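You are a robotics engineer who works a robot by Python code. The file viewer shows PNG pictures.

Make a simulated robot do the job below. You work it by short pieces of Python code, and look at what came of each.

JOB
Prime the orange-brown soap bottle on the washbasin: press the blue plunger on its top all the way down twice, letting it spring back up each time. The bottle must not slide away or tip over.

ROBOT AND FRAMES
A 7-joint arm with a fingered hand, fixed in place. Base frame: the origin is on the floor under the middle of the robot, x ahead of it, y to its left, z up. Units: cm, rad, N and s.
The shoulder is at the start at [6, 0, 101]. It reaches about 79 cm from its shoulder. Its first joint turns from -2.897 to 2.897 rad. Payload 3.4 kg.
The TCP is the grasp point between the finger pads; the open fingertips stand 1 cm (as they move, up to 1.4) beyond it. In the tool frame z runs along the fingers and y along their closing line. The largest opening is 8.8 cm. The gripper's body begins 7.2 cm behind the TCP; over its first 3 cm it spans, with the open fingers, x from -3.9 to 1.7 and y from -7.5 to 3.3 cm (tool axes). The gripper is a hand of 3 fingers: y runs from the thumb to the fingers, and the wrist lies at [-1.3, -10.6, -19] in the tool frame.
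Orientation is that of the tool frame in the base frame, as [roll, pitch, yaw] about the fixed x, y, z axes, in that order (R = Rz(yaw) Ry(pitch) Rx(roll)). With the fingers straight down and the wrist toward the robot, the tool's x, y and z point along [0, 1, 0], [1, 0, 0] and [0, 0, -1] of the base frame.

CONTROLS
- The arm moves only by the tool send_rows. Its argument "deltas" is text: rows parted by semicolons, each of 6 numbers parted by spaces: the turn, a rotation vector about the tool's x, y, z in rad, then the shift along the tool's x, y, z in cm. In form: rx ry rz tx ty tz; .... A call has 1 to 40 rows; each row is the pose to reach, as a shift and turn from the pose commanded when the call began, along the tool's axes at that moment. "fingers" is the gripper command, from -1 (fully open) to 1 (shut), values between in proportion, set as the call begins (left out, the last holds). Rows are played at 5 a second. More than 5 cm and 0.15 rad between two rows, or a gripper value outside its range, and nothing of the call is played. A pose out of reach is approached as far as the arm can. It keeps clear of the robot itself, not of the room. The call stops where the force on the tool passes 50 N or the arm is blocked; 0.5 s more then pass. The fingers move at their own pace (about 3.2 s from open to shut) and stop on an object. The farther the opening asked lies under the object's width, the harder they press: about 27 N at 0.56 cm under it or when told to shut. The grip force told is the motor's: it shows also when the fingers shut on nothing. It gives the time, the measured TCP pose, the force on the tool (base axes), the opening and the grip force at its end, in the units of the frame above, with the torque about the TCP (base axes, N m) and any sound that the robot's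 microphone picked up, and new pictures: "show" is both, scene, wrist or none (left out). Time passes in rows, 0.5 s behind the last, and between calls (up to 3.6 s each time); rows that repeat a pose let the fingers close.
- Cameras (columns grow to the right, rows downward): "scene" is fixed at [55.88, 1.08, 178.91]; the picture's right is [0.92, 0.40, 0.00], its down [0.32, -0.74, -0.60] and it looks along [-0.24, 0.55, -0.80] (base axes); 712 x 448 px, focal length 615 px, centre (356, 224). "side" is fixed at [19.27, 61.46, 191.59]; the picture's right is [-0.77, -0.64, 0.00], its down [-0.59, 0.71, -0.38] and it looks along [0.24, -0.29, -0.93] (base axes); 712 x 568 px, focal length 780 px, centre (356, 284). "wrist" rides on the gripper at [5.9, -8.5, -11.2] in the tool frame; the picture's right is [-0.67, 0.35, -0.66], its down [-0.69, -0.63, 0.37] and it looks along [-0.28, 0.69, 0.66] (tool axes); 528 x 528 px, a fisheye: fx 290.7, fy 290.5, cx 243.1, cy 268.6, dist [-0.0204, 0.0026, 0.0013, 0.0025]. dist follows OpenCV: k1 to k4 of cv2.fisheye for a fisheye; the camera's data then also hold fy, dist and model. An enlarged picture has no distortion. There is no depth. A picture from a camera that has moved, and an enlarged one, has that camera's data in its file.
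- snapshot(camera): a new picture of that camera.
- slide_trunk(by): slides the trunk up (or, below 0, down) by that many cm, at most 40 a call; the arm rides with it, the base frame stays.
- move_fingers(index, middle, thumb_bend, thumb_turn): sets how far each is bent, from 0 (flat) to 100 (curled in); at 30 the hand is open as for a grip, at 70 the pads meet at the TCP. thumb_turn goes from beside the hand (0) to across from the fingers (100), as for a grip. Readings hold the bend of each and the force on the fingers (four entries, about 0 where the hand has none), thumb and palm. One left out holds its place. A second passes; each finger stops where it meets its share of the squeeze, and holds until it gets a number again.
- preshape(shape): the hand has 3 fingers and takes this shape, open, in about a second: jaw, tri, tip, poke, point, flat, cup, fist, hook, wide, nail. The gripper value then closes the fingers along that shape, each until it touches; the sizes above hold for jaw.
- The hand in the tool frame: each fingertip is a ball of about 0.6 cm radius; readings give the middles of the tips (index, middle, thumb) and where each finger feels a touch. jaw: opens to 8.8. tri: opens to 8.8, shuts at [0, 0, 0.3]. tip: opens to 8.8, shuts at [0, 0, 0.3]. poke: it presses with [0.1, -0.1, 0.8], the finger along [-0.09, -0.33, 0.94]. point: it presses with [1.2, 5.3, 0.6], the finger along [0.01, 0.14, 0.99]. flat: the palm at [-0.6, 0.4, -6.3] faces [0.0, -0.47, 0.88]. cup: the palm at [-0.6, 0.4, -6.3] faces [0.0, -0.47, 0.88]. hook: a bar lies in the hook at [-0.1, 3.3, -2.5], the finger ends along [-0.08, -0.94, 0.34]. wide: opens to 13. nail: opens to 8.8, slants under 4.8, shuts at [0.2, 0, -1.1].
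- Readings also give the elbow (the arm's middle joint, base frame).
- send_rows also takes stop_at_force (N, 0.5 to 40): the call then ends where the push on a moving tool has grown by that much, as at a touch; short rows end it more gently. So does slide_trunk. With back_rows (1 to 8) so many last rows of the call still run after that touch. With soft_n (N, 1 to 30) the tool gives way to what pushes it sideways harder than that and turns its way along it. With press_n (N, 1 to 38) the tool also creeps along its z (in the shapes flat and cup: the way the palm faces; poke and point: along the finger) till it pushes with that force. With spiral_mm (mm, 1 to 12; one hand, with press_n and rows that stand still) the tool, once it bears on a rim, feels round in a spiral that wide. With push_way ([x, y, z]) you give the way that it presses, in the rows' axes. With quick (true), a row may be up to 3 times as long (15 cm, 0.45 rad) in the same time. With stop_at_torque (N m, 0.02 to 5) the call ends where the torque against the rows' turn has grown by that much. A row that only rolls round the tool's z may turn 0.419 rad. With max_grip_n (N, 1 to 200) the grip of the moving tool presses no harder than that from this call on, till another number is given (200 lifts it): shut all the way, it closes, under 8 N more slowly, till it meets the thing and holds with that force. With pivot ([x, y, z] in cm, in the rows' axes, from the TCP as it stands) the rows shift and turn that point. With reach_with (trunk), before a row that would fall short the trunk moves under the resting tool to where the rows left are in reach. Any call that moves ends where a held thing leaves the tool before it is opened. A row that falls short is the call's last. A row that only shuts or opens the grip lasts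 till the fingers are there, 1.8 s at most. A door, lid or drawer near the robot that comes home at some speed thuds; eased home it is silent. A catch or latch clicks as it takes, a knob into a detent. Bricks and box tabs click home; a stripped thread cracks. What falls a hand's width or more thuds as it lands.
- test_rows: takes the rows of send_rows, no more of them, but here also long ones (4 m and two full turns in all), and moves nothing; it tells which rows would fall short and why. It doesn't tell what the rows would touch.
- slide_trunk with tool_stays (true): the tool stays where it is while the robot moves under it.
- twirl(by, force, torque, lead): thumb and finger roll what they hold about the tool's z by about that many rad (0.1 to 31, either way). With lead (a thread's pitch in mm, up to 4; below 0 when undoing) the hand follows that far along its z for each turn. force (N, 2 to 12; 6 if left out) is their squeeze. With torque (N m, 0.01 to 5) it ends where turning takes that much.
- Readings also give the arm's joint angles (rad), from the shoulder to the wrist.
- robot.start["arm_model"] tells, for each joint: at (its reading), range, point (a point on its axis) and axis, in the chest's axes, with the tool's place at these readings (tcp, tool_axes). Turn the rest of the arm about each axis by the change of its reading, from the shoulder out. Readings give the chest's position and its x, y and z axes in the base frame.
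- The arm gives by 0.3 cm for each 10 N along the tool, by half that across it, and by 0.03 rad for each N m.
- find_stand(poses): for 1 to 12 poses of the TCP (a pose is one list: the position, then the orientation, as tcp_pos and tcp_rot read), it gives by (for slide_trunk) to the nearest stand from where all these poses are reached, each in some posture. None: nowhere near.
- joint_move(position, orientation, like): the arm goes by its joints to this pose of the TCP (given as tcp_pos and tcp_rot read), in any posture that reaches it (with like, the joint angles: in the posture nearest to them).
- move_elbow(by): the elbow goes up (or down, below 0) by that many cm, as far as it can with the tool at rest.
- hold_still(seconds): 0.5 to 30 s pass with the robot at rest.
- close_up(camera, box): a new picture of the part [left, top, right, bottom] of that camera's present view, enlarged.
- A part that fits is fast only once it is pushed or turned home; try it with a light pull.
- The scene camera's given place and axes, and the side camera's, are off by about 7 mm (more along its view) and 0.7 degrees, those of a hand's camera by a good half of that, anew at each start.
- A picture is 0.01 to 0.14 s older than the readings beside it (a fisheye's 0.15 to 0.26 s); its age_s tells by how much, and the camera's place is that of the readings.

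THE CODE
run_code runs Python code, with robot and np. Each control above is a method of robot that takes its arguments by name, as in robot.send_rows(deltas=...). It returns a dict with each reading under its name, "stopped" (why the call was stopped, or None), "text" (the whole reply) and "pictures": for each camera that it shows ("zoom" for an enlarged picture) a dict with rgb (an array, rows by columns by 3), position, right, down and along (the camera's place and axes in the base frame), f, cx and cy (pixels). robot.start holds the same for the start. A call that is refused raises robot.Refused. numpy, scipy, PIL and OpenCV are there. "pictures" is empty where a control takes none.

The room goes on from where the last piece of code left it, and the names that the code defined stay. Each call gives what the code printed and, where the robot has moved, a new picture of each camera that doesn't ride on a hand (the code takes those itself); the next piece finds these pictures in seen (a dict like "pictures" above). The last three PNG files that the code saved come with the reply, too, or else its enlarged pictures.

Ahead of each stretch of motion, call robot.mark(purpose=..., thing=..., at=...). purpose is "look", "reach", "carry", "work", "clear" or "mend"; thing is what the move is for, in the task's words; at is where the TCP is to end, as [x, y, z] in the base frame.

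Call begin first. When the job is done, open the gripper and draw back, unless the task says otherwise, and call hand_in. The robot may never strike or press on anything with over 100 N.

Request:
begin()

```text
The code runs in /workdir/runs/start0.
t: 0.0
tcp_pos: [10.47, 39.08, 122.79]
tcp_rot: [3.141, 0.0, 1.571]
contact_force: [-0.9, 0.3, 0.5]
moment: [0.02, -0.01, -0.04]
width: 8.76
gripper_force: 0.0
shape: jaw
bend: [30.0, 30.0, 30.0, 97.0]
finger forces: [0.0, 0.1, 0.1, 0.0, 0.0, 0.0]
fingertips: [[0.51, 4.85, 0.18], [-0.9, 5.07, 0.25], [-0.04, -4.97, 0.08]]
joint angles: [-1.92, 0.367, -0.344, 0.728, -0.586, 2.011, 1.325]
elbow: [2.89, 12.01, 123.82]
trunk travel left (down, up): [-48.3, 10.7]
chest position: [-0.08, 0.03, 100.96]
chest axes: [[1.0, 0.0, 0.001], [0.0, 1.0, -0.0012], [-0.001, 0.0012, 1.0]]
at 0 s; pictures: scene, side
```

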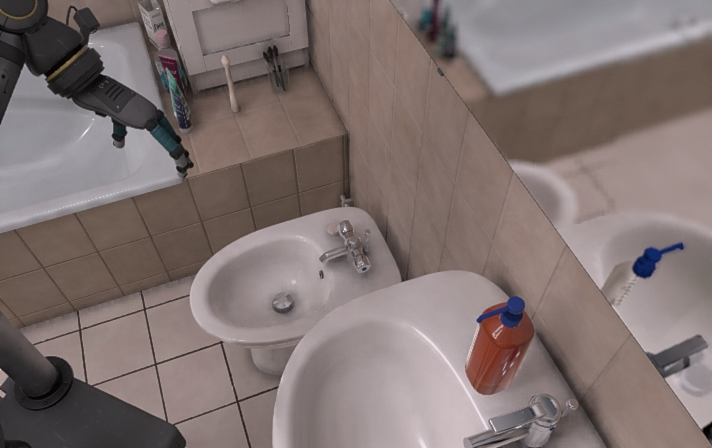

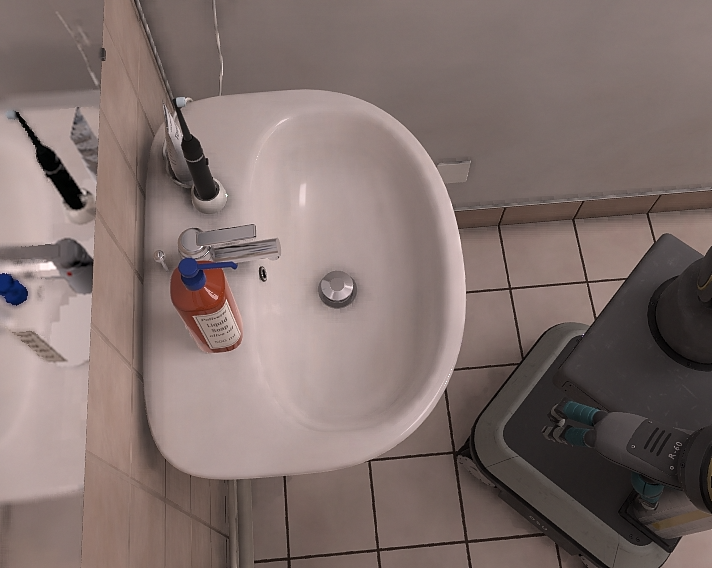

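```python
from PIL import Image
print(robot.start.keys())
print(robot.start['arm_model'])
for k,v in robot.start['pictures'].items():
    print(k,{a:b for a,b in v.items() if a!='rgb'})
z1=robot.close_up(camera='scene',box=[440,280,570,410])
z2=robot.close_up(camera='side',box=[145,240,275,370])
for n,z in (('z1',z1),('z2',z2)):
    p=z['pictures']['zoom']
    print({a:b for a,b in p.items() if a!='rgb'},p['rgb'].shape)
    Image.fromarray(p['rgb']).save(n+'.png')
w=robot.snapshot(camera='wrist')
Image.fromarray(w['pictures']['wrist']['rgb']).save('w.png')
print({a:b for a,b in w['pictures']['wrist'].items() if a!='rgb'})
```

```text
dict_keys(['stopped', 'text', 't', 'tcp_pos', 'tcp_rot', 'contact_force', 'moment', 'width', 'gripper_force', 'shape', 'bend', 'finger forces', 'fingertips', 'joint angles', 'elbow', 'trunk travel left (down, up)', 'chest position', 'chest axes', 'pictures', 'arm_model'])
{'at': [-1.92056, 0.366, -0.3447, 0.72815, -0.58661, 2.00992, 1.32505], 'range': [[-2.86234, 2.86234], [-1.46608, 2.05949], [-2.56563, 2.56563], [0.03491, 2.56563], [-2.86234, 2.86234], [-2.00713, 2.00713], [-3.00197, 3.00197]], 'point': [[6.09, -0.1, -15.32], [6.1, -0.12, 0.03], [5.15, 2.5, 7.33], [2.99, 11.83, 23.21], [1.87, 18.9, 30.9], [0.18, 37.42, 40.91], [4.39, 37.44, 35.32]], 'axis': [[-0.001, 0.0012, -1.0], [-0.9394, -0.3427, 0.0005], [-0.1217, 0.3351, 0.9343], [-0.9924, -0.026, -0.12], [-0.0803, 0.8769, 0.4739], [-0.7751, 0.244, -0.5828], [0.6014, 0.002, -0.799]], 'slides': [False, False, False, False, False, False, False], 'tcp': [10.76, 38.74, 21.93], 'tool_axes': [[-0.0006, 1.0, 0.0021], [1.0, 0.0006, -0.0005], [-0.0005, 0.0021, -1.0]]}
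scene {'position': array([ 55.88,   1.08, 178.91]), 'right': array([0.918 , 0.3966, 0.    ]), 'down': array([ 0.3178, -0.7356, -0.5982]), 'along': array([-0.2373,  0.5491, -0.8013]), 'f': 615.4, 'cx': 356.0, 'cy': 224.0, 'age_s': 0.132}
wrist {'position': array([  2.02,  44.79, 133.96]), 'right': array([ 0.3466, -0.6693,  0.6572]), 'down': array([-0.6285, -0.6858, -0.3669]), 'along': array([ 0.6963, -0.2859, -0.6584]), 'f': 290.7, 'cx': 243.1, 'cy': 268.6, 'fy': 290.5, 'dist': array([-0.0204,  0.0026,  0.0013,  0.0025]), 'model': 'fisheye', 'age_s': 0.193}
side {'position': array([ 19.27,  61.46, 191.59]), 'right': array([-0.7702, -0.6377,  0.    ]), 'down': array([-0.59  ,  0.7126, -0.3797]), 'along': array([ 0.2422, -0.2925, -0.9251]), 'f': 780.3, 'cx': 356.0, 'cy': 284.0, 'age_s': 0.127}
{'position': array([ 55.88,   1.08, 178.91]), 'right': array([0.918 , 0.3966, 0.    ]), 'down': array([ 0.3178, -0.7356, -0.5982]), 'along': array([-0.2373,  0.5491, -0.8013]), 'f': 2120.9, 'cx': -157.5, 'cy': -193.0, 'age_s': 0.132} (448, 712, 3)
{'position': array([ 19.27,  61.46, 191.59]), 'right': array([-0.7702, -0.6377,  0.    ]), 'down': array([-0.59  ,  0.7126, -0.3797]), 'along': array([ 0.2422, -0.2925, -0.9251]), 'f': 3409.2, 'cx': 993.9, 'cy': 192.2, 'age_s': 0.127} (568, 712, 3)
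{'position': array([  2.02,  44.79, 133.96]), 'right': array([ 0.3466, -0.6693,  0.6572]), 'down': array([-0.6285, -0.6858, -0.3669]), 'along': array([ 0.6963, -0.2859, -0.6584]), 'f': 290.7, 'cx': 243.1, 'cy': 268.6, 'fy': 290.5, 'dist': array([-0.0204,  0.0026,  0.0013,  0.0025]), 'model': 'fisheye', 'age_s': 0.193}
at 0 s; pictures: z1.png, z2.png, w.png
```

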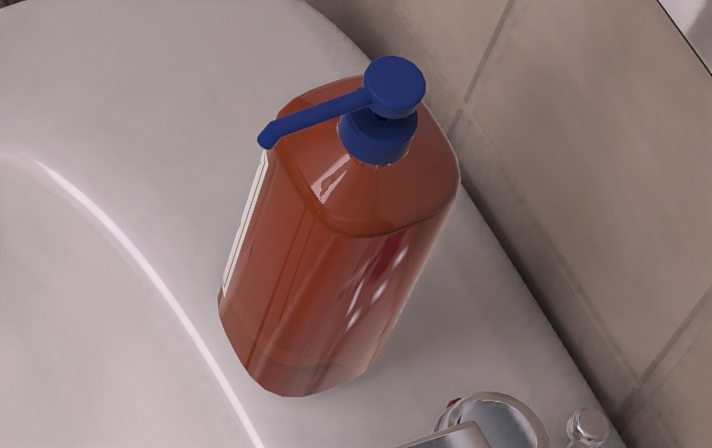

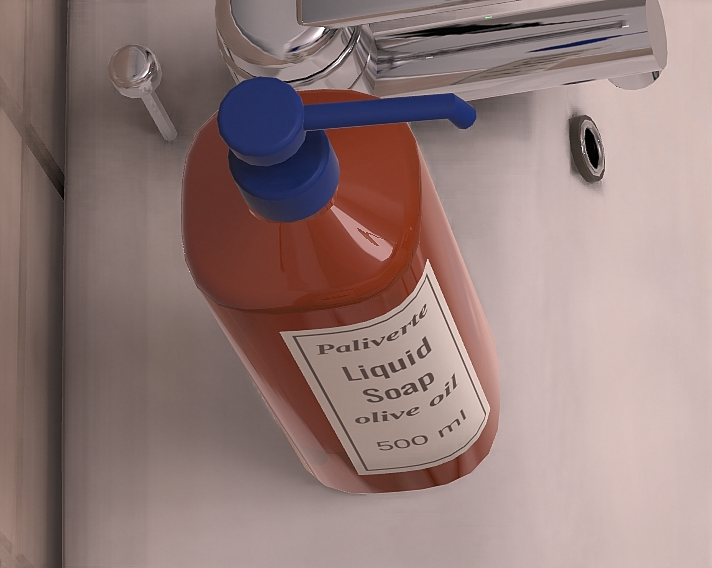

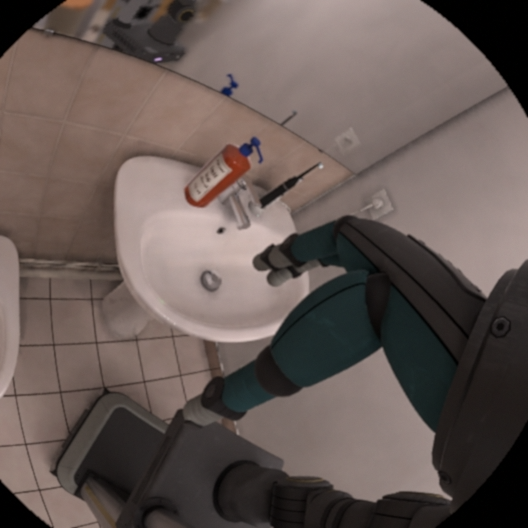

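```python
from scipy.spatial.transform import Rotation as Rot
def ray(p,u,v):
    d=p['along']+p['right']*(u-p['cx'])/p['f']+p['down']*(v-p['cy'])/p.get('fy',p['f'])
    return np.array(p['position'],float),d/np.linalg.norm(d)
def tri(rs):
    A=np.zeros((3,3));b=np.zeros(3)
    for o,d in rs:
        M=np.eye(3)-np.outer(d,d);A+=M;b+=M@o
    x=np.linalg.solve(A,b)
    return x.round(2),[round(float(np.linalg.norm(np.cross(x-o,d))),2) for o,d in rs]
def proj(p,x):
    d=np.array(x)-p['position']
    return np.array([p['cx']+p['f']*(d@p['right'])/(d@p['along']),p['cy']+p.get('fy',p['f'])*(d@p['down'])/(d@p['along'])])
def atz(r,z):
    o,d=r;return (o+d*(z-o[2])/d[2]).round(2)
P1=z1['pictures']['zoom'];P2=z2['pictures']['zoom']
print('head',tri([ray(P1,394.5,82),ray(P2,261,114)]))
print('spout',tri([ray(P1,266,140),ray(P2,466,117)]))
z3=robot.close_up(camera='wrist',box=[175,120,285,230]);P3=z3['pictures']['zoom']
print({a:b for a,b in P3.items() if a!='rgb'},P3['rgb'].shape)
Image.fromarray(P3['rgb']).save('z3.png')
z4=robot.close_up(camera='scene',box=[465,285,545,335]);P4=z4['pictures']['zoom']
z5=robot.close_up(camera='side',box=[165,245,245,309]);P5=z5['pictures']['zoom']
Image.fromarray(P4['rgb']).save('z4.png');Image.fromarray(P5['rgb']).save('z5.png')
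```

```text
head (array([ 58.72,  45.95, 107.38]), [0.74, 0.74])
spout (array([ 54.88,  42.26, 106.23]), [0.77, 0.77])
{'position': array([  2.02,  44.79, 133.96]), 'right': array([ 0.3466, -0.6693,  0.6572]), 'down': array([-0.6285, -0.6858, -0.3669]), 'along': array([ 0.6963, -0.2859, -0.6584]), 'f': 1189.5, 'cx': 325.6, 'cy': 687.2, 'age_s': 0.193} (528, 528, 3)
at 0 s; pictures: z3.png, z4.png, z5.png
```

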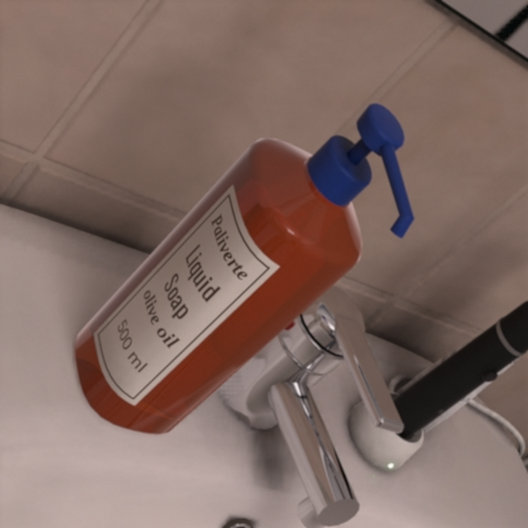

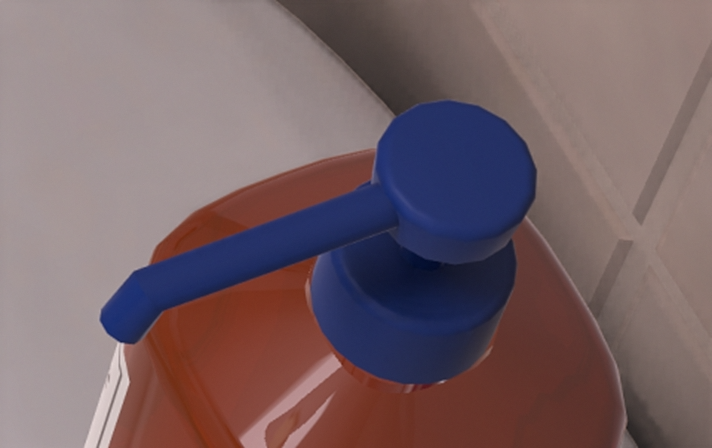

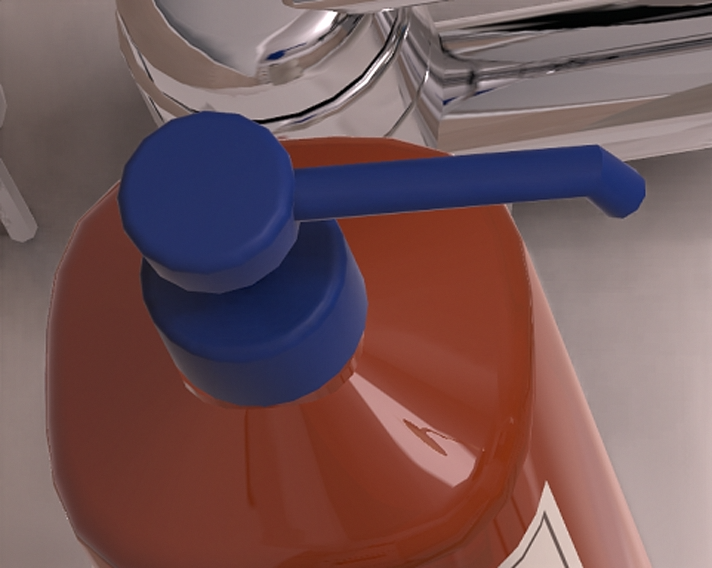

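```python
rs=[ray(P4,455,167),ray(P5,206,190),ray(P3,385,123)]
print('head',tri(rs), tri(rs[:2]),tri(rs[1:]),tri(rs[::2]))
print('spout',tri([ray(P4,122,325),ray(P5,625,198),ray(P3,398,233)]))
S=robot.start['pictures']
# mirror clip
print('clip',tri([ray(S['scene'],440,72)]*1+[ray(S['side'],103,54)]))
print('rod knob',tri([ray(P1,588,425),ray(P2,134,68)]))
def pose(r):
    return np.array(r['tcp_pos'],float),Rot.from_euler('xyz',r['tcp_rot']).as_matrix()
p0,R0=pose(robot.start)
for t in robot.start['fingertips']:
    x=p0+R0@np.array(t);print(x.round(2),proj(S['scene'],x).round(1),proj(S['side'],x).round(1))
a=robot.close_up(camera='scene',box=[90,100,220,190])['pictures']['zoom']
b=robot.close_up(camera='side',box=[530,385,690,515])['pictures']['zoom']
import cv2
def draw(p,pts,name):
    im=p['rgb'].copy()
    for x in pts:
        u=proj(p,x);cv2.circle(im,(int(round(u[0])),int(round(u[1]))),3,(0,255,0),1)
    Image.fromarray(im).save(name)
tips=[p0+R0@np.array(t) for t in robot.start['fingertips']]
draw(a,tips,'a.png');draw(b,tips,'b.png')
```

```text
head (array([ 58.58,  45.56, 108.36]), [0.75, 1.0, 0.54]) (array([ 58.71,  45.99, 107.36]), [0.74, 0.74]) (array([ 57.25,  45.57, 109.18]), [0.47, 0.47]) (array([ 59.22,  45.35, 108.6 ]), [0.27, 0.27])
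spout (array([ 54.78,  41.77, 107.2 ]), [0.82, 1.07, 0.66])
clip (array([ 49.85,  43.64, 147.7 ]), [4.95, 4.95])
rod knob (array([71.45, 44.08, 89.44]), [0.83, 0.83])
[ 15.32  39.59 122.61] [177.9 162.8] [547.4 429.8]
[ 15.54  38.18 122.54] [173.1 171.6] [554.1 416.3]
[  5.5   39.04 122.71] [109.4 142.5] [646.3 497.3]
at 0 s; pictures: a.png, b.png
```

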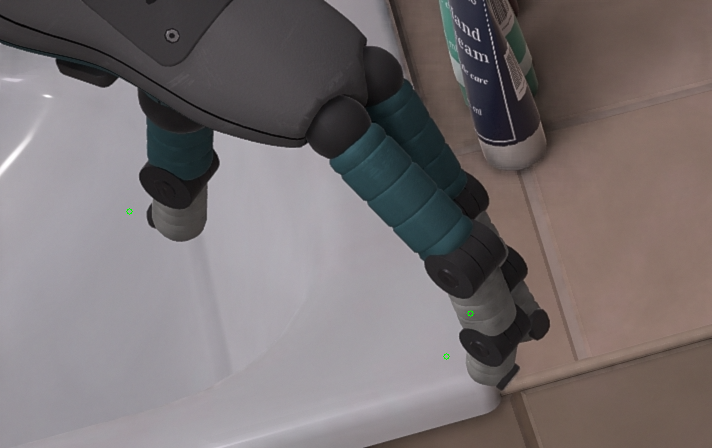

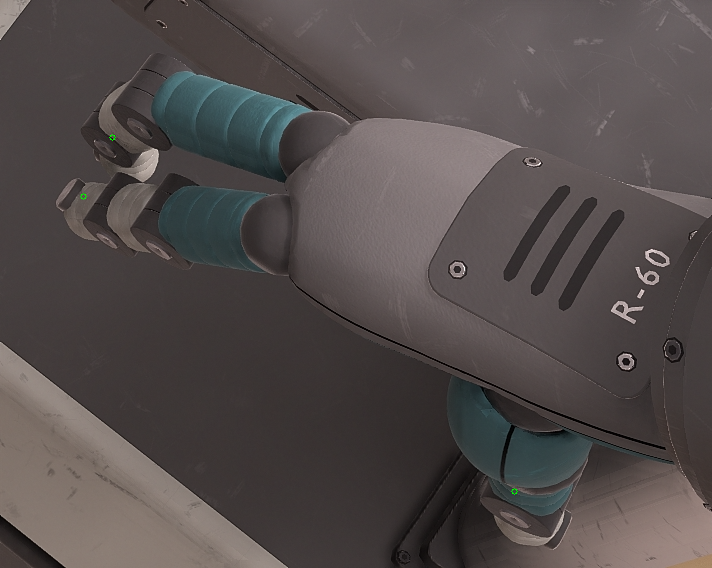

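```python
for u,v in [(146,200),(143,300),(143,400)]: print('basin back',atz(ray(S['side'],u,v),87))
print('bottle base', tri([ray(P2,400,420),ray(P1,300,325)]))
fd=np.array([-0.09,-0.33,0.94]);fd/=np.linalg.norm(fd)
def Rt(head,frac=1.0):
    y=np.array([np.cos(head),np.sin(head),0]);z=np.array([0,0,-1.]);x=np.cross(y,z)
    B=np.c_[x,y,z]
    ax=np.cross(fd,[0,0,1]);ang=np.arcsin(np.linalg.norm(ax));ax/=np.linalg.norm(ax)
    return B@Rot.from_rotvec(ax*ang*frac).as_matrix()
def rows(pc,Rc,poses):
    out=[]
    for p,R in poses:
        rv=Rot.from_matrix(Rc.T@R).as_rotvec();t=Rc.T@(np.array(p)-pc)
        out.append(' '.join('%.4f'%x for x in rv)+' '+' '.join('%.3f'%x for x in t))
    return '; '.join(out)
H=np.array([58.0,45.3,108.6])
for head in (0.4,0.55,0.7,0.85):
    R=Rt(head);e=Rot.from_matrix(R).as_euler('xyz')
    print(head,(R@fd).round(2),e.round(3),'wrist',(H+R@[-1.3,-10.6,-19]).round(1),'cam',(H+R@[5.9,-8.5,-11.2]).round(1))
    print(robot.find_stand(poses=[list(map(float,H+[0,0,dz]))+list(map(float,e)) for dz in (5,0,-3)])['text'])
    print(robot.test_rows(deltas=rows(p0,R0,[(H+[0,0,dz],R) for dz in (5,0,-3)]))['text'])
```

```text
basin back [79.95 38.09 87.  ]
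basin back [68.64 49.82 87.  ]
basin back [58.13 60.13 87.  ]
bottle base (array([58.83, 46.59, 82.9 ]), [1.07, 1.07])
0.4 [-0. -0. -1.] [ 2.804 -0.09   1.986] wrist [ 44.1  36.4 122.8] cam [ 45.2  45.3 116.9]
by: None
would fall short: row 1 (row 1: the arm is stretched; short by 3.4 cm and 0.035 rad; another posture of the arm reaches the last pose; with reach_with the robot looks for a place from which the rows are in reach)
fingertips at the last pose, as now bent (base frame): [[62.3, 47.4, 107.1], [63.0, 46.2, 106.9], [53.8, 43.4, 103.9]]
0.55 [-0. -0. -1.] [ 2.804 -0.09   2.136] wrist [ 45.6  34.4 122.8] cam [ 45.3  43.4 116.9]
by: None
would fall short: row 1 (row 1: the arm is stretched; short by 2.7 cm and 0.035 rad; another posture of the arm reaches the last pose; with reach_with the robot looks for a place from which the rows are in reach)
fingertips at the last pose, as now bent (base frame): [[61.9, 48.0, 107.1], [62.8, 46.9, 106.9], [54.1, 42.8, 103.9]]
0.7 [-0. -0. -1.] [ 2.804 -0.09   2.286] wrist [ 47.4  32.7 122.8] cam [ 45.7  41.5 116.9]
by: None
would fall short: row 1 (row 1: the arm is stretched; short by 2.9 cm and 0.052 rad; another posture of the arm reaches the last pose; with reach_with the robot looks for a place from which the rows are in reach)
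fingertips at the last pose, as now bent (base frame): [[61.5, 48.5, 107.1], [62.5, 47.5, 106.9], [54.5, 42.2, 103.9]]
0.85 [-0. -0. -1.] [ 2.804 -0.09   2.436] wrist [ 49.4  31.2 122.8] cam [ 46.5  39.7 116.9]
by: None
would fall short: row 1 (row 1: the arm is stretched; short by 3.7 cm and 0.07 rad; another posture of the arm reaches the last pose; with reach_with the robot looks for a place from which the rows are in reach)
fingertips at the last pose, as now bent (base frame): [[60.9, 49.0, 107.1], [62.1, 48.2, 106.9], [55.0, 41.7, 103.9]]
at 0 s; pictures: scene, side
```

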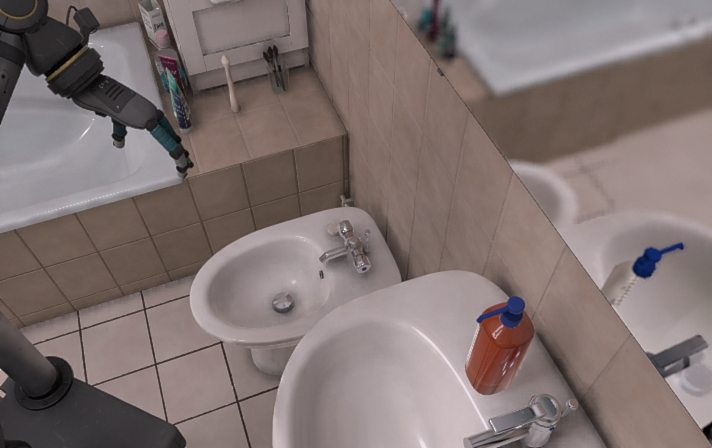

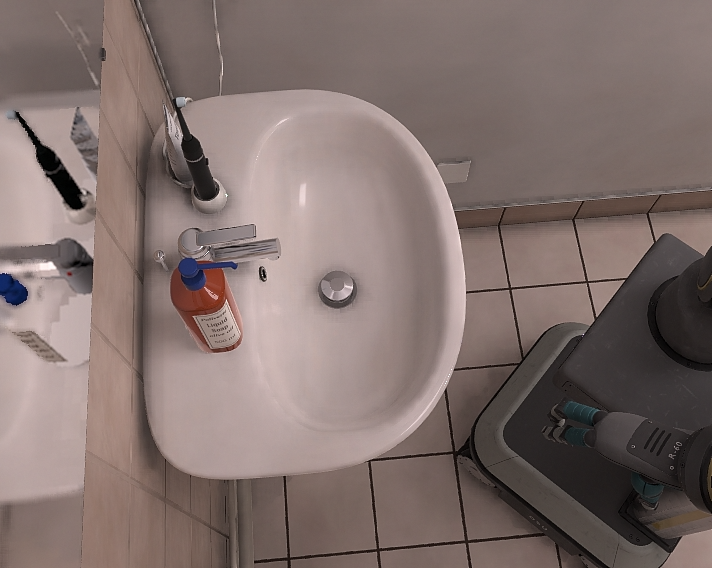

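```python
def Rt2(head,extra):
    # extra lean: wrist lower and farther back
    ax=np.array([np.sin(head),-np.cos(head),0])
    return Rot.from_rotvec(ax*extra).as_matrix()@Rt(head)
for head in (0.55,0.7):
  for extra in (0,0.08,0.16,0.24,0.32):
    R=Rt2(head,extra);e=Rot.from_matrix(R).as_euler('xyz')
    wr=H+R@[-1.3,-10.6,-19]
    print(head,extra,(R@fd).round(2),'wrist',wr.round(1),np.linalg.norm(wr-[6,0,101]).round(1),np.linalg.norm(wr-[6,0,111]).round(1),
      [robot.find_stand(poses=[list(map(float,H+[0,0,dz]))+list(map(float,e)) for dz in dzs])['text'] for dzs in ((4,0,-3),(2,0,-3),(0,))])
    print('   ',robot.test_rows(deltas=rows(p0,R0,[(H+[0,0,dz],R) for dz in (4,0,-3)]))['text'].split('\n')[0])
```

```text
0.55 0 [-0. -0. -1.] wrist [ 45.6  34.4 122.8] 56.8 53.8 ['by: None', 'by: 10.0', 'by: 10.0']
    would fall short: row 1 (row 1: the arm is stretched; short by 1.7 cm and 0.017 rad; another posture of the arm reaches the last pose; with reach_with the robot looks for a place from which the rows are in reach)
0.55 0.08 [ 0.07  0.04 -1.  ] wrist [ 44.7  33.8 121.5] 55.3 52.5 ['by: 10.0', 'by: 10.0', 'by: 10.0']
    every row is in reach
0.55 0.16 [ 0.14  0.08 -0.99] wrist [ 43.9  33.3 120.1] 53.9 51.2 ['by: 10.0', 'by: 10.0', 'by: 10.0']
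    every row is in reach
0.55 0.24 [ 0.2   0.12 -0.97] wrist [ 43.1  32.9 118.6] 52.6 50.2 ['by: 10.0', 'by: 10.0', 'by: 10.0']
    every row is in reach
0.55 0.32 [ 0.27  0.16 -0.95] wrist [ 42.5  32.5 117. ] 51.4 49.2 ['by: 10.0', 'by: 10.0', 'by: 10.0']
    every row is in reach
0.7 0 [-0. -0. -1.] wrist [ 47.4  32.7 122.8] 57.1 54.0 ['by: None', 'by: 10.0', 'by: 10.0']
    would fall short: row 1 (row 1: the arm is stretched; short by 2.0 cm and 0.035 rad; another posture of the arm reaches the last pose; with reach_with the robot looks for a place from which the rows are in reach)
0.7 0.08 [ 0.06  0.05 -1.  ] wrist [ 46.6  32.  121.5] 55.6 52.7 ['by: 10.0', 'by: 10.0', 'by: 10.0']
    every row is in reach
0.7 0.16 [ 0.12  0.1  -0.99] wrist [ 45.8  31.3 120.1] 54.1 51.5 ['by: 10.0', 'by: 10.0', 'by: 10.0']
    every row is in reach
0.7 0.24 [ 0.18  0.15 -0.97] wrist [ 45.2  30.8 118.6] 52.8 50.4 ['by: 10.0', 'by: 10.0', 'by: 10.0']
    every row is in reach
0.7 0.32 [ 0.24  0.2  -0.95] wrist [ 44.6  30.3 117. ] 51.6 49.4 ['by: 10.0', 'by: 10.0', 'by: 10.0']
    every row is in reach
at 0 s; pictures: scene, side
```

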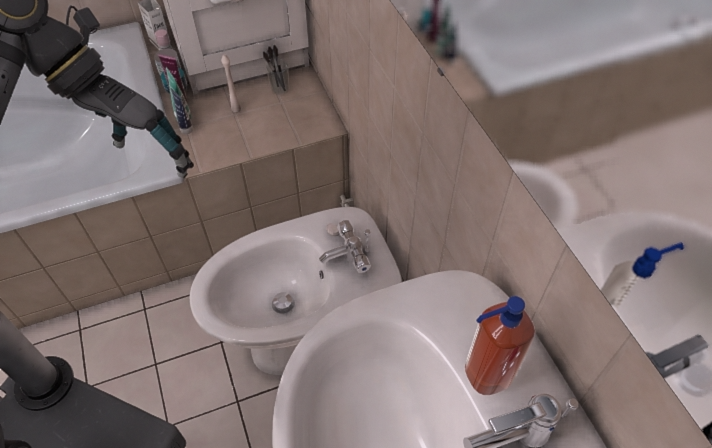

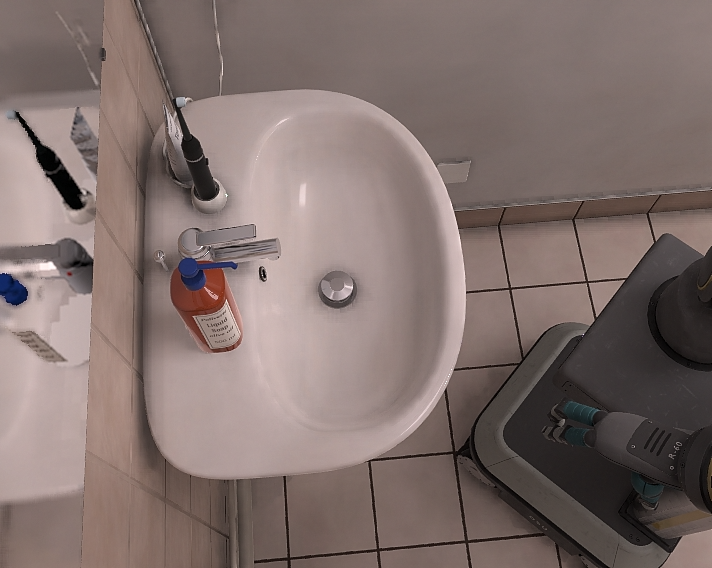

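```python
robot.mark(purpose='reach',thing='blue plunger of the soap bottle',at=[57.5,45.0,113.0])
r=robot.slide_trunk(by=10,tool_stays=True);print(r['text'])
r=robot.preshape(shape='poke');print(r['text'])
pc,Rc=pose(r)
for extra in (0,0.04,0.08):
    R=Rt2(0.6,extra)
    print(extra,robot.test_rows(deltas=rows(pc,Rc,[(H+[0.7,0.7,dz],R) for dz in (5,0,-3)]))['text'])
a=robot.close_up(camera='scene',box=[90,100,220,190])['pictures']['zoom']
b=robot.close_up(camera='side',box=[530,385,690,515])['pictures']['zoom']
c=robot.close_up(camera='wrist',box=[150,250,330,430])['pictures']['zoom']
tips=[pc+Rc@np.array(t) for t in r['fingertips']]
draw(a,tips,'a.png');draw(b,tips,'b.png');draw(c,tips,'c.png')
```

```text
t: 2.0
tcp_pos: [10.49, 38.98, 122.59]
tcp_rot: [3.139, 0.002, 1.573]
contact_force: [0.2, -0.5, 0.4]
moment: [0.01, -0.05, 0.02]
width: 8.77
gripper_force: 0.0
shape: jaw
bend: [30.0, 30.0, 30.0, 97.0]
finger forces: [0.1, 0.0, 0.0, 0.0, 0.1, 0.0]
fingertips: [[0.51, 4.85, 0.18], [-0.9, 5.07, 0.25], [-0.04, -4.97, 0.08]]
joint angles: [-1.993, 0.162, -0.307, 1.342, -0.6, 1.703, 1.621]
elbow: [3.94, 7.17, 135.75]
trunk travel left (down, up): [-58.3, 0.7]
chest position: [-0.12, 0.18, 110.9]
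chest axes: [[1.0, 0.0, 0.001], [0.0, 1.0, -0.0011], [-0.001, 0.0011, 1.0]]
t: 3.6
tcp_pos: [10.53, 39.12, 122.84]
tcp_rot: [3.139, 0.002, 1.573]
contact_force: [0.5, -0.3, 0.4]
moment: [-0.02, -0.01, 0.02]
width: 0.01
gripper_force: 0.0
shape: poke
bend: [69.0, 91.0, 100.0, 92.0]
finger forces: [0.0, 0.0, 0.0, 0.0, 0.0, 0.0]
fingertips: [[0.05, 0.28, 0.34], [-0.72, -0.21, -3.6], [1.08, -0.01, -3.21]]
joint angles: [-1.99, 0.162, -0.305, 1.34, -0.6, 1.703, 1.621]
elbow: [3.94, 7.17, 135.75]
trunk travel left (down, up): [-58.3, 0.7]
chest position: [-0.12, 0.18, 110.9]
chest axes: [[1.0, 0.0, 0.001], [0.0, 1.0, -0.0011], [-0.001, 0.0011, 1.0]]
0 every row is in reach
fingertips at the last pose, as now bent (base frame): [[59.0, 46.1, 105.3], [58.2, 44.0, 108.8], [57.6, 45.7, 108.6]]
0.04 every row is in reach
fingertips at the last pose, as now bent (base frame): [[59.0, 46.1, 105.3], [58.1, 43.9, 108.7], [57.5, 45.6, 108.5]]
0.08 every row is in reach
fingertips at the last pose, as now bent (base frame): [[59.0, 46.1, 105.3], [58.0, 43.8, 108.7], [57.4, 45.5, 108.5]]
at 4 s; pictures: scene, side, a.png, b.png, c.png
```

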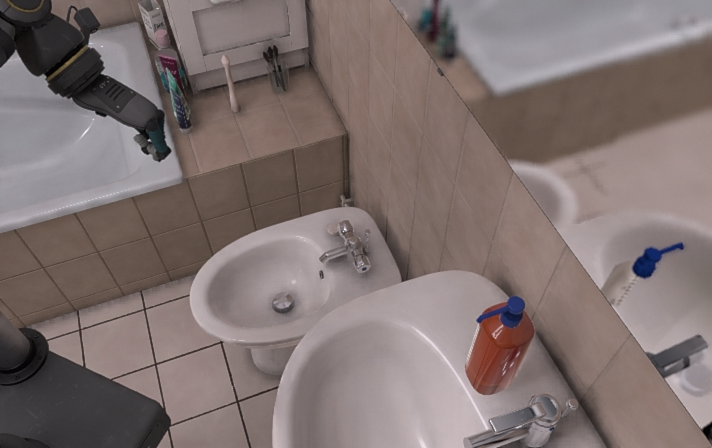

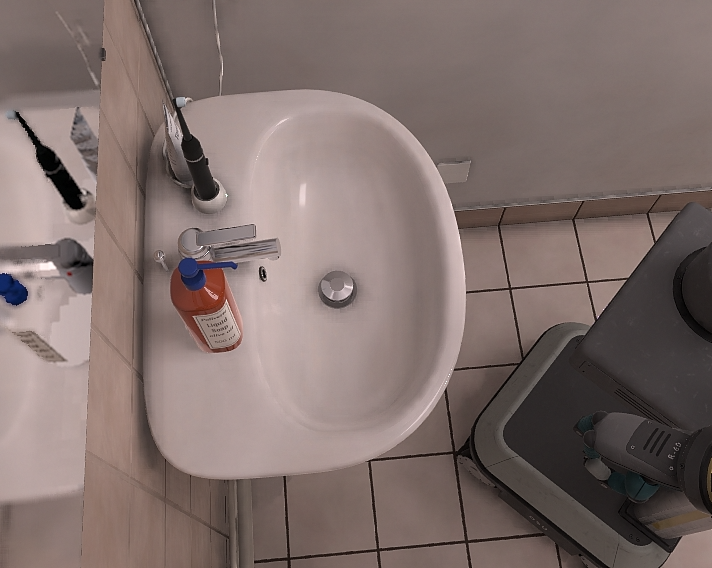

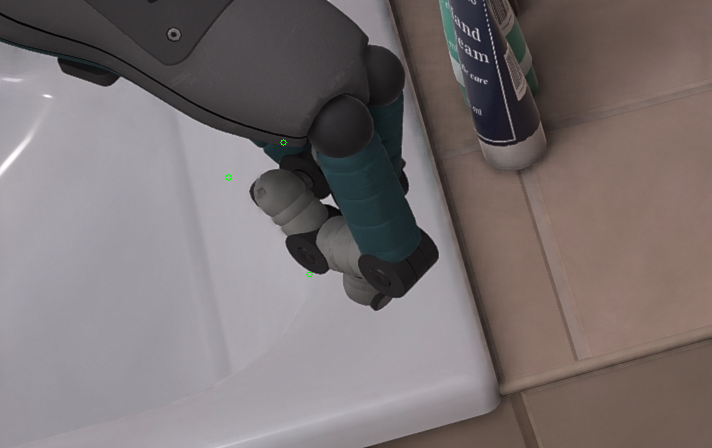

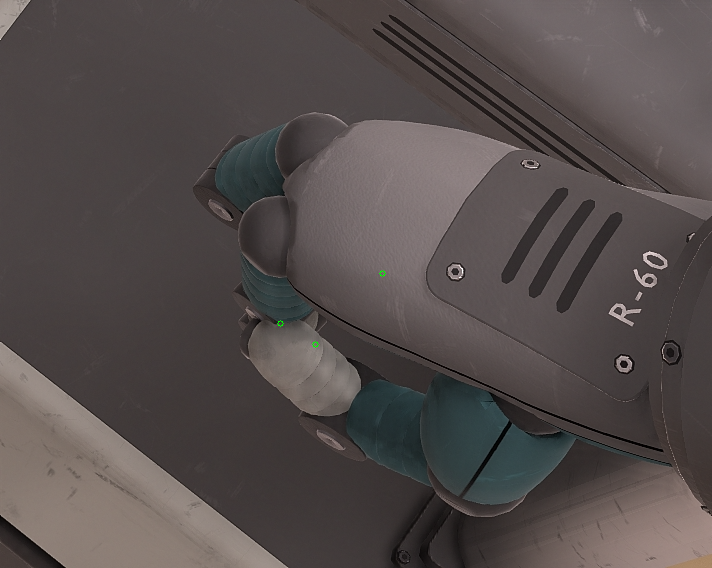

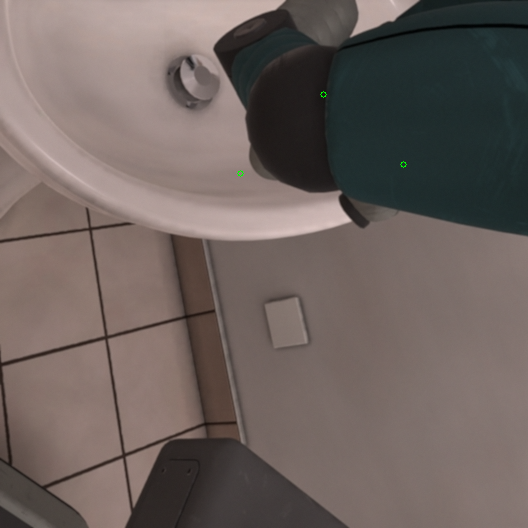

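```python
k4=P4['f']/615.4;k5=P5['f']/780.3
print(tri([ray(P4,455-10.2*k4,167-2.4*k4),ray(P5,206-0.5*k5,190-4*k5),ray(P3,385,123)]))
Rp=Rt2(0.6,0.02)
pcmd,Rcmd=pc.copy(),Rc.copy()
def path(pa,Ra,pb,Rb,n,arc=0):
    rv=Rot.from_matrix(Ra.T@Rb).as_rotvec();out=[]
    for i in range(1,n+1):
        t=i/n;s=t*t*(3-2*t)
        out.append((pa+(pb-pa)*s+np.array([0,0,arc*4*s*(1-s)]),Ra@Rot.from_rotvec(rv*s).as_matrix()))
    return out
ph=np.array([57.3,44.9,113.2])
d=rows(pcmd,Rcmd,path(pcmd,Rcmd,ph,Rp,17,arc=2.5))
t=robot.test_rows(deltas=d);print(t['text'])
if 'every row' in t['text']:
    robot.mark(purpose='reach',thing='blue plunger of the soap bottle',at=ph.tolist())
    r=robot.send_rows(deltas=d,show='wrist');print(r['text'])
    pcmd,Rcmd=ph.copy(),Rp.copy()
    Image.fromarray(r['pictures']['wrist']['rgb']).save('w.png')
    pc,Rc=pose(r);tips=[pc+Rc@np.array(t) for t in r['fingertips']]
    a=robot.close_up(camera='scene',box=[450,250,590,340])['pictures']['zoom']
    b=robot.close_up(camera='side',box=[130,210,270,322])['pictures']['zoom']
    draw(a,tips,'a.png');draw(b,tips,'b.png')
```

```text
(array([ 57.89,  45.37, 108.86]), [0.09, 0.34, 0.29])
every row is in reach
fingertips at the last pose, as now bent (base frame): [[57.6, 45.0, 112.9], [56.7, 42.8, 116.4], [56.1, 44.5, 116.2]]
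t: 8.6
tcp_pos: [57.41, 44.47, 113.07]
tcp_rot: [2.783, -0.094, 2.186]
contact_force: [1.4, 0.0, 0.0]
moment: [0.04, -0.05, -0.02]
width: 0.01
gripper_force: 0.1
shape: poke
bend: [72.0, 93.0, 100.0, 100.0]
finger forces: [0.1, 0.0, 0.0, 0.0, 0.1, 0.0]
fingertips: [[0.21, -0.07, 0.26], [-0.8, -0.29, -3.9], [0.48, -0.34, -3.43]]
joint angles: [-0.747, 0.735, -0.101, 0.984, 0.098, 0.421, 0.079]
elbow: [21.07, 13.08, 127.76]
joints allow a turn about the tool's z of: [0.698, -0.698]
trunk travel left (down, up): [-58.3, 0.7]
chest position: [-0.07, 0.15, 110.98]
chest axes: [[1.0, 0.0, 0.0001], [0.0, 1.0, -0.0012], [-0.0001, 0.0012, 1.0]]
at 9 s; pictures: scene, side, w.png, a.png, b.png
```

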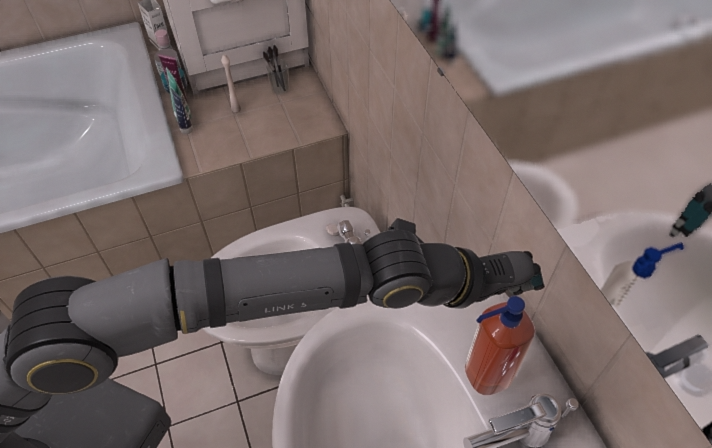

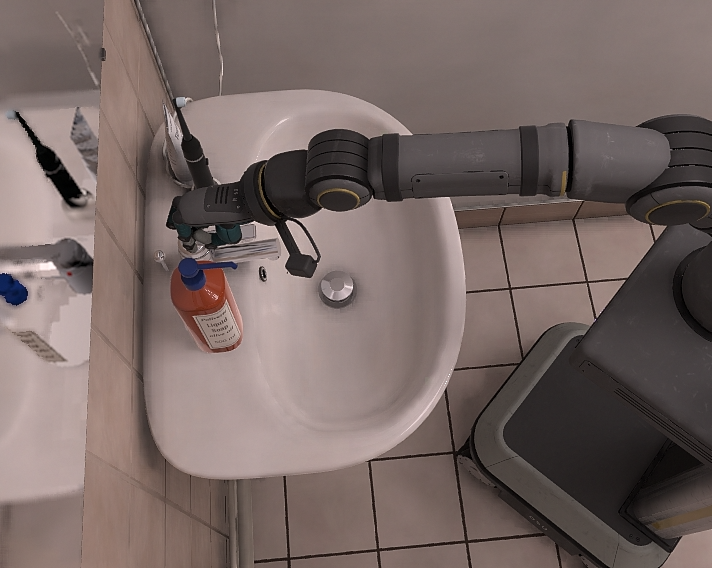

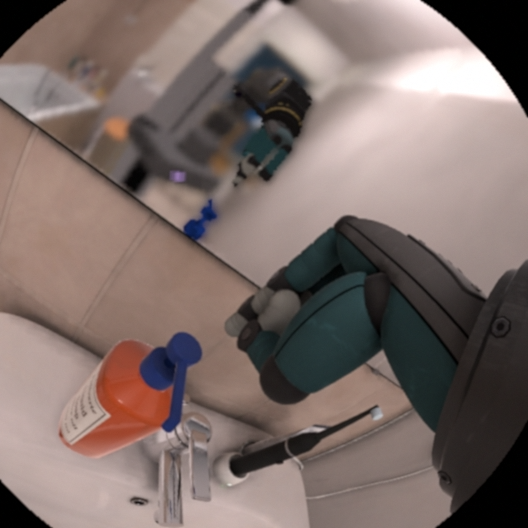

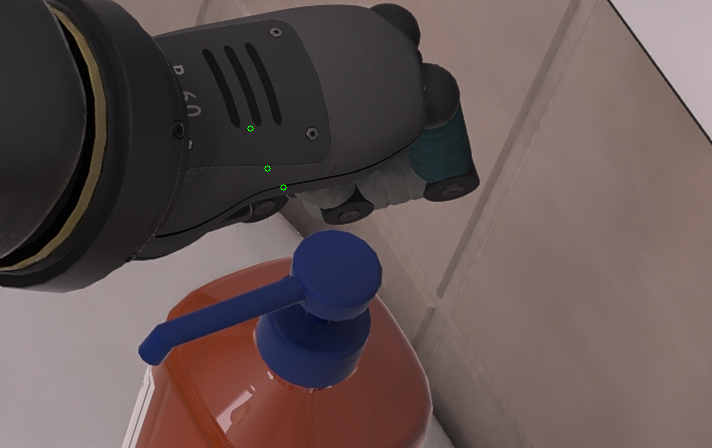

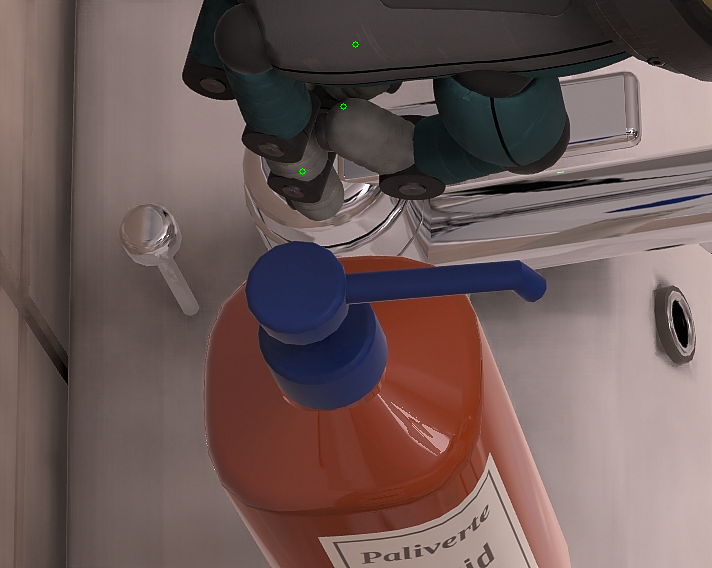

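```python
ra=robot.close_up(camera='scene',box=[470,270,565,330]);A=ra['pictures']['zoom']
B=robot.close_up(camera='side',box=[150,225,245,301])['pictures']['zoom']
rc_=robot.close_up(camera='wrist',box=[135,280,265,410]);C=rc_['pictures']['zoom']
print(rc_['text']);print(C['position'])
for n,p in (('a',A),('b',B),('c',C)):
    im=(255*(p['rgb']/255.)**0.6).astype(np.uint8);q=dict(p);q['rgb']=im
    draw(q,[tips[0]],n+'.png');print(proj(p,tips[0]),p['f'])
print(tips[0])
```

```text
3.46 times; it has an f, cx and cy of its own
[ 44.7   41.79 121.05]
[265.90959052 131.51386053] 4595.2
[294.69829526 140.05440794] 5831.6
[391.34402901 141.20906738] 1007.0
[ 57.29580889  44.67611863 112.82286542]
at 9 s; pictures: a.png, b.png, c.png
```

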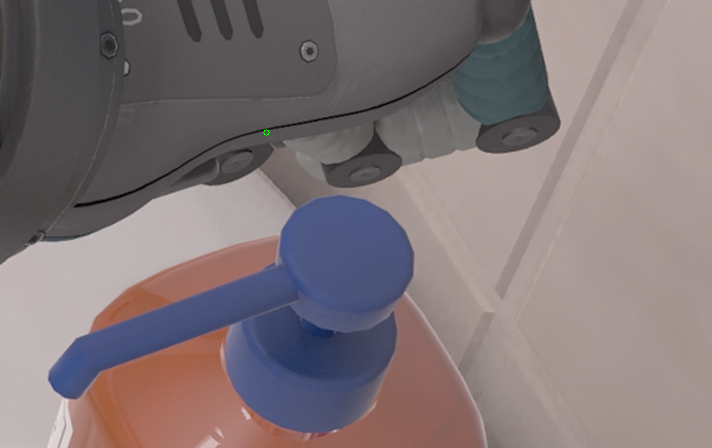

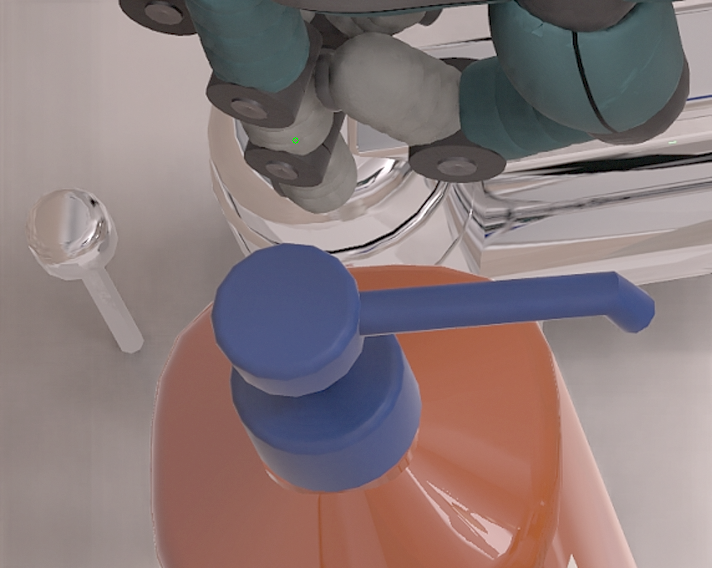

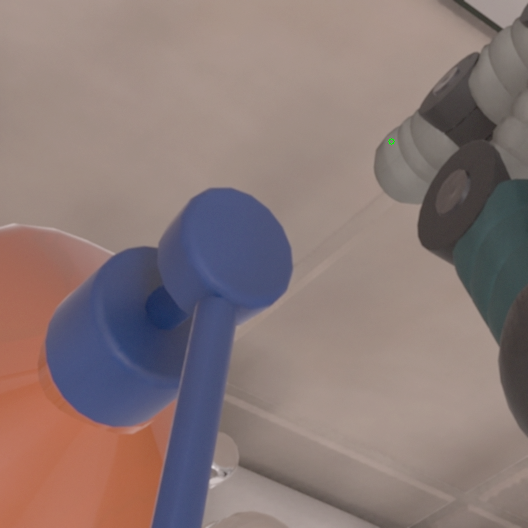

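```python
tp={'A':(330,148),'B':(318,175),'C':(411,167)}
hp={'A':(347,252),'B':(286,310),'C':(238,247)}
cams={'A':A,'B':B,'C':C}
for ks in ('AB','AC','BC','ABC'):
    T=tri([ray(cams[k],*tp[k]) for k in ks]);Hh=tri([ray(cams[k],*hp[k]) for k in ks])
    # anchored on the read fingertip
    H2=tri([ray(cams[k],*(np.array(hp[k])-np.array(tp[k])+proj(cams[k],tips[0]))) for k in ks])
    print(ks,T,Hh,(Hh[0]-T[0]).round(2),'|',H2,(H2[0]-tips[0]).round(2))
# heights down the axis in the wrist view
Hc=tri([ray(cams[k],*hp[k]) for k in 'ABC'])[0]
o,d=ray(C,*hp['C']);Hc=o+d*((Hc-o)@d);print(Hc)
for dz in np.arange(0,5,0.4): print(round(dz,1),proj(C,Hc-[0,0,dz]).round(0),(proj(P3,Hc-[0,0,dz])-proj(P3,Hc)+[385,123]).round(0))
print('diam A',135/A['f']*((Hc-A['position'])@A['along']),'B',148/B['f']*((Hc-B['position'])@B['along']))
```

```text
AB (array([ 57.77,  44.93, 111.92]), [0.72, 0.72]) (array([ 58.73,  45.99, 107.33]), [0.75, 0.75]) [ 0.96  1.06 -4.59] | (array([ 58.22,  45.7 , 108.33]), [0.0, 0.0]) [ 0.92  1.02 -4.49]
AC (array([ 58.29,  44.64, 112.45]), [0.34, 0.34]) (array([ 59.24,  45.78, 107.67]), [0.4, 0.4]) [ 0.95  1.14 -4.78] | (array([ 58.23,  45.81, 108.18]), [0.02, 0.02]) [ 0.93  1.13 -4.64]
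BC (array([ 56.83,  44.49, 112.91]), [0.42, 0.42]) (array([ 57.9 ,  45.53, 108.22]), [0.44, 0.44]) [ 1.07  1.04 -4.69] | (array([ 58.18,  45.75, 108.32]), [0.07, 0.07]) [ 0.88  1.07 -4.5 ]
ABC (array([ 57.77,  44.65, 112.33]), [0.71, 0.82, 0.4]) (array([ 58.76,  45.74, 107.6 ]), [0.75, 0.82, 0.37]) [ 0.99  1.09 -4.73] | (array([ 58.21,  45.75, 108.27]), [0.01, 0.07, 0.08]) [ 0.91  1.07 -4.55]
[ 58.90873387  45.40497864 107.66741785]
0.0 [238. 247.] [385. 123.]
0.4 [225. 258.] [379. 129.]
0.8 [213. 269.] [374. 134.]
1.2 [201. 279.] [368. 140.]
1.6 [189. 290.] [363. 145.]
2.0 [177. 300.] [357. 151.]
2.4 [166. 310.] [352. 156.]
2.8 [155. 320.] [346. 161.]
3.2 [143. 329.] [341. 167.]
3.6 [132. 339.] [336. 172.]
4.0 [122. 348.] [330. 177.]
4.4 [111. 357.] [325. 182.]
4.8 [101. 367.] [320. 187.]
diam A 2.371043506376947 B 2.3331743644159793
at 9 s; pictures: none, as the robot has not moved
```

```python
print(r['pictures']['wrist']['position'],C['position'])
Htop=tips[0]+np.array([0.95,1.08,-4.6])+(C['position']-r['pictures']['wrist']['position']);print('Htop',Htop)
dl=np.array([0.95,1.0,-3.2])
ps=[(pcmd+np.array([dl[0]*s,dl[1]*s,dl[2]*v]),Rcmd) for s,v in ((0.25,0.15),(0.65,0.45),(0.92,0.8),(1,1))]
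robot.mark(purpose='reach',thing='blue plunger of the soap bottle',at=(pc+dl).round(2).tolist())
r=robot.send_rows(deltas=rows(pcmd,Rcmd,ps));print(r['text'])
pcmd=pcmd+dl
def look(r,g=0.6):
    global pc,Rc,tips,A,B,C
    pc,Rc=pose(r);tips=[pc+Rc@np.array(t) for t in r['fingertips']]
    A=robot.close_up(camera='scene',box=[470,280,565,340])['pictures']['zoom']
    B=robot.close_up(camera='side',box=[150,235,245,311])['pictures']['zoom']
    C=robot.close_up(camera='wrist',box=[150,280,280,410])['pictures']['zoom']
    for n,p in (('a',A),('b',B),('c',C)):
        Image.fromarray((255*(p['rgb']/255.)**g).astype(np.uint8)).save(n+'.png')
    print('tip',tips[0].round(2),'tip-H',(tips[0]-Htop).round(2),'cam',C['position'])
look(r)
```

```text
[ 44.7   41.79 121.05] [ 44.7   41.79 121.05]
Htop [ 58.24580889  45.75611863 108.22286542]
t: 10.1
tcp_pos: [58.36, 45.7, 109.8]
tcp_rot: [2.783, -0.094, 2.186]
contact_force: [0.3, 0.7, -0.4]
moment: [-0.01, 0.04, 0.03]
width: 0.01
gripper_force: 0.0
shape: poke
bend: [71.0, 93.0, 100.0, 100.0]
finger forces: [0.0, 0.0, 0.1, 0.0, 0.1, 0.1]
fingertips: [[0.21, -0.07, 0.26], [-0.8, -0.29, -3.9], [0.48, -0.34, -3.43]]
joint angles: [-0.75, 0.831, -0.103, 0.925, 0.096, 0.382, 0.091]
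elbow: [21.96, 14.24, 125.95]
joints allow a turn about the tool's z of: [0.698, -0.698]
trunk travel left (down, up): [-58.3, 0.7]
chest position: [-0.07, 0.15, 110.98]
chest axes: [[1.0, 0.0, 0.0001], [0.0, 1.0, -0.0013], [-0.0001, 0.0013, 1.0]]
tip [ 58.25  45.91 109.55] tip-H [0.   0.15 1.33] cam [ 45.68  43.15 117.87]
at 10 s; pictures: scene, side, a.png, b.png, c.png
```

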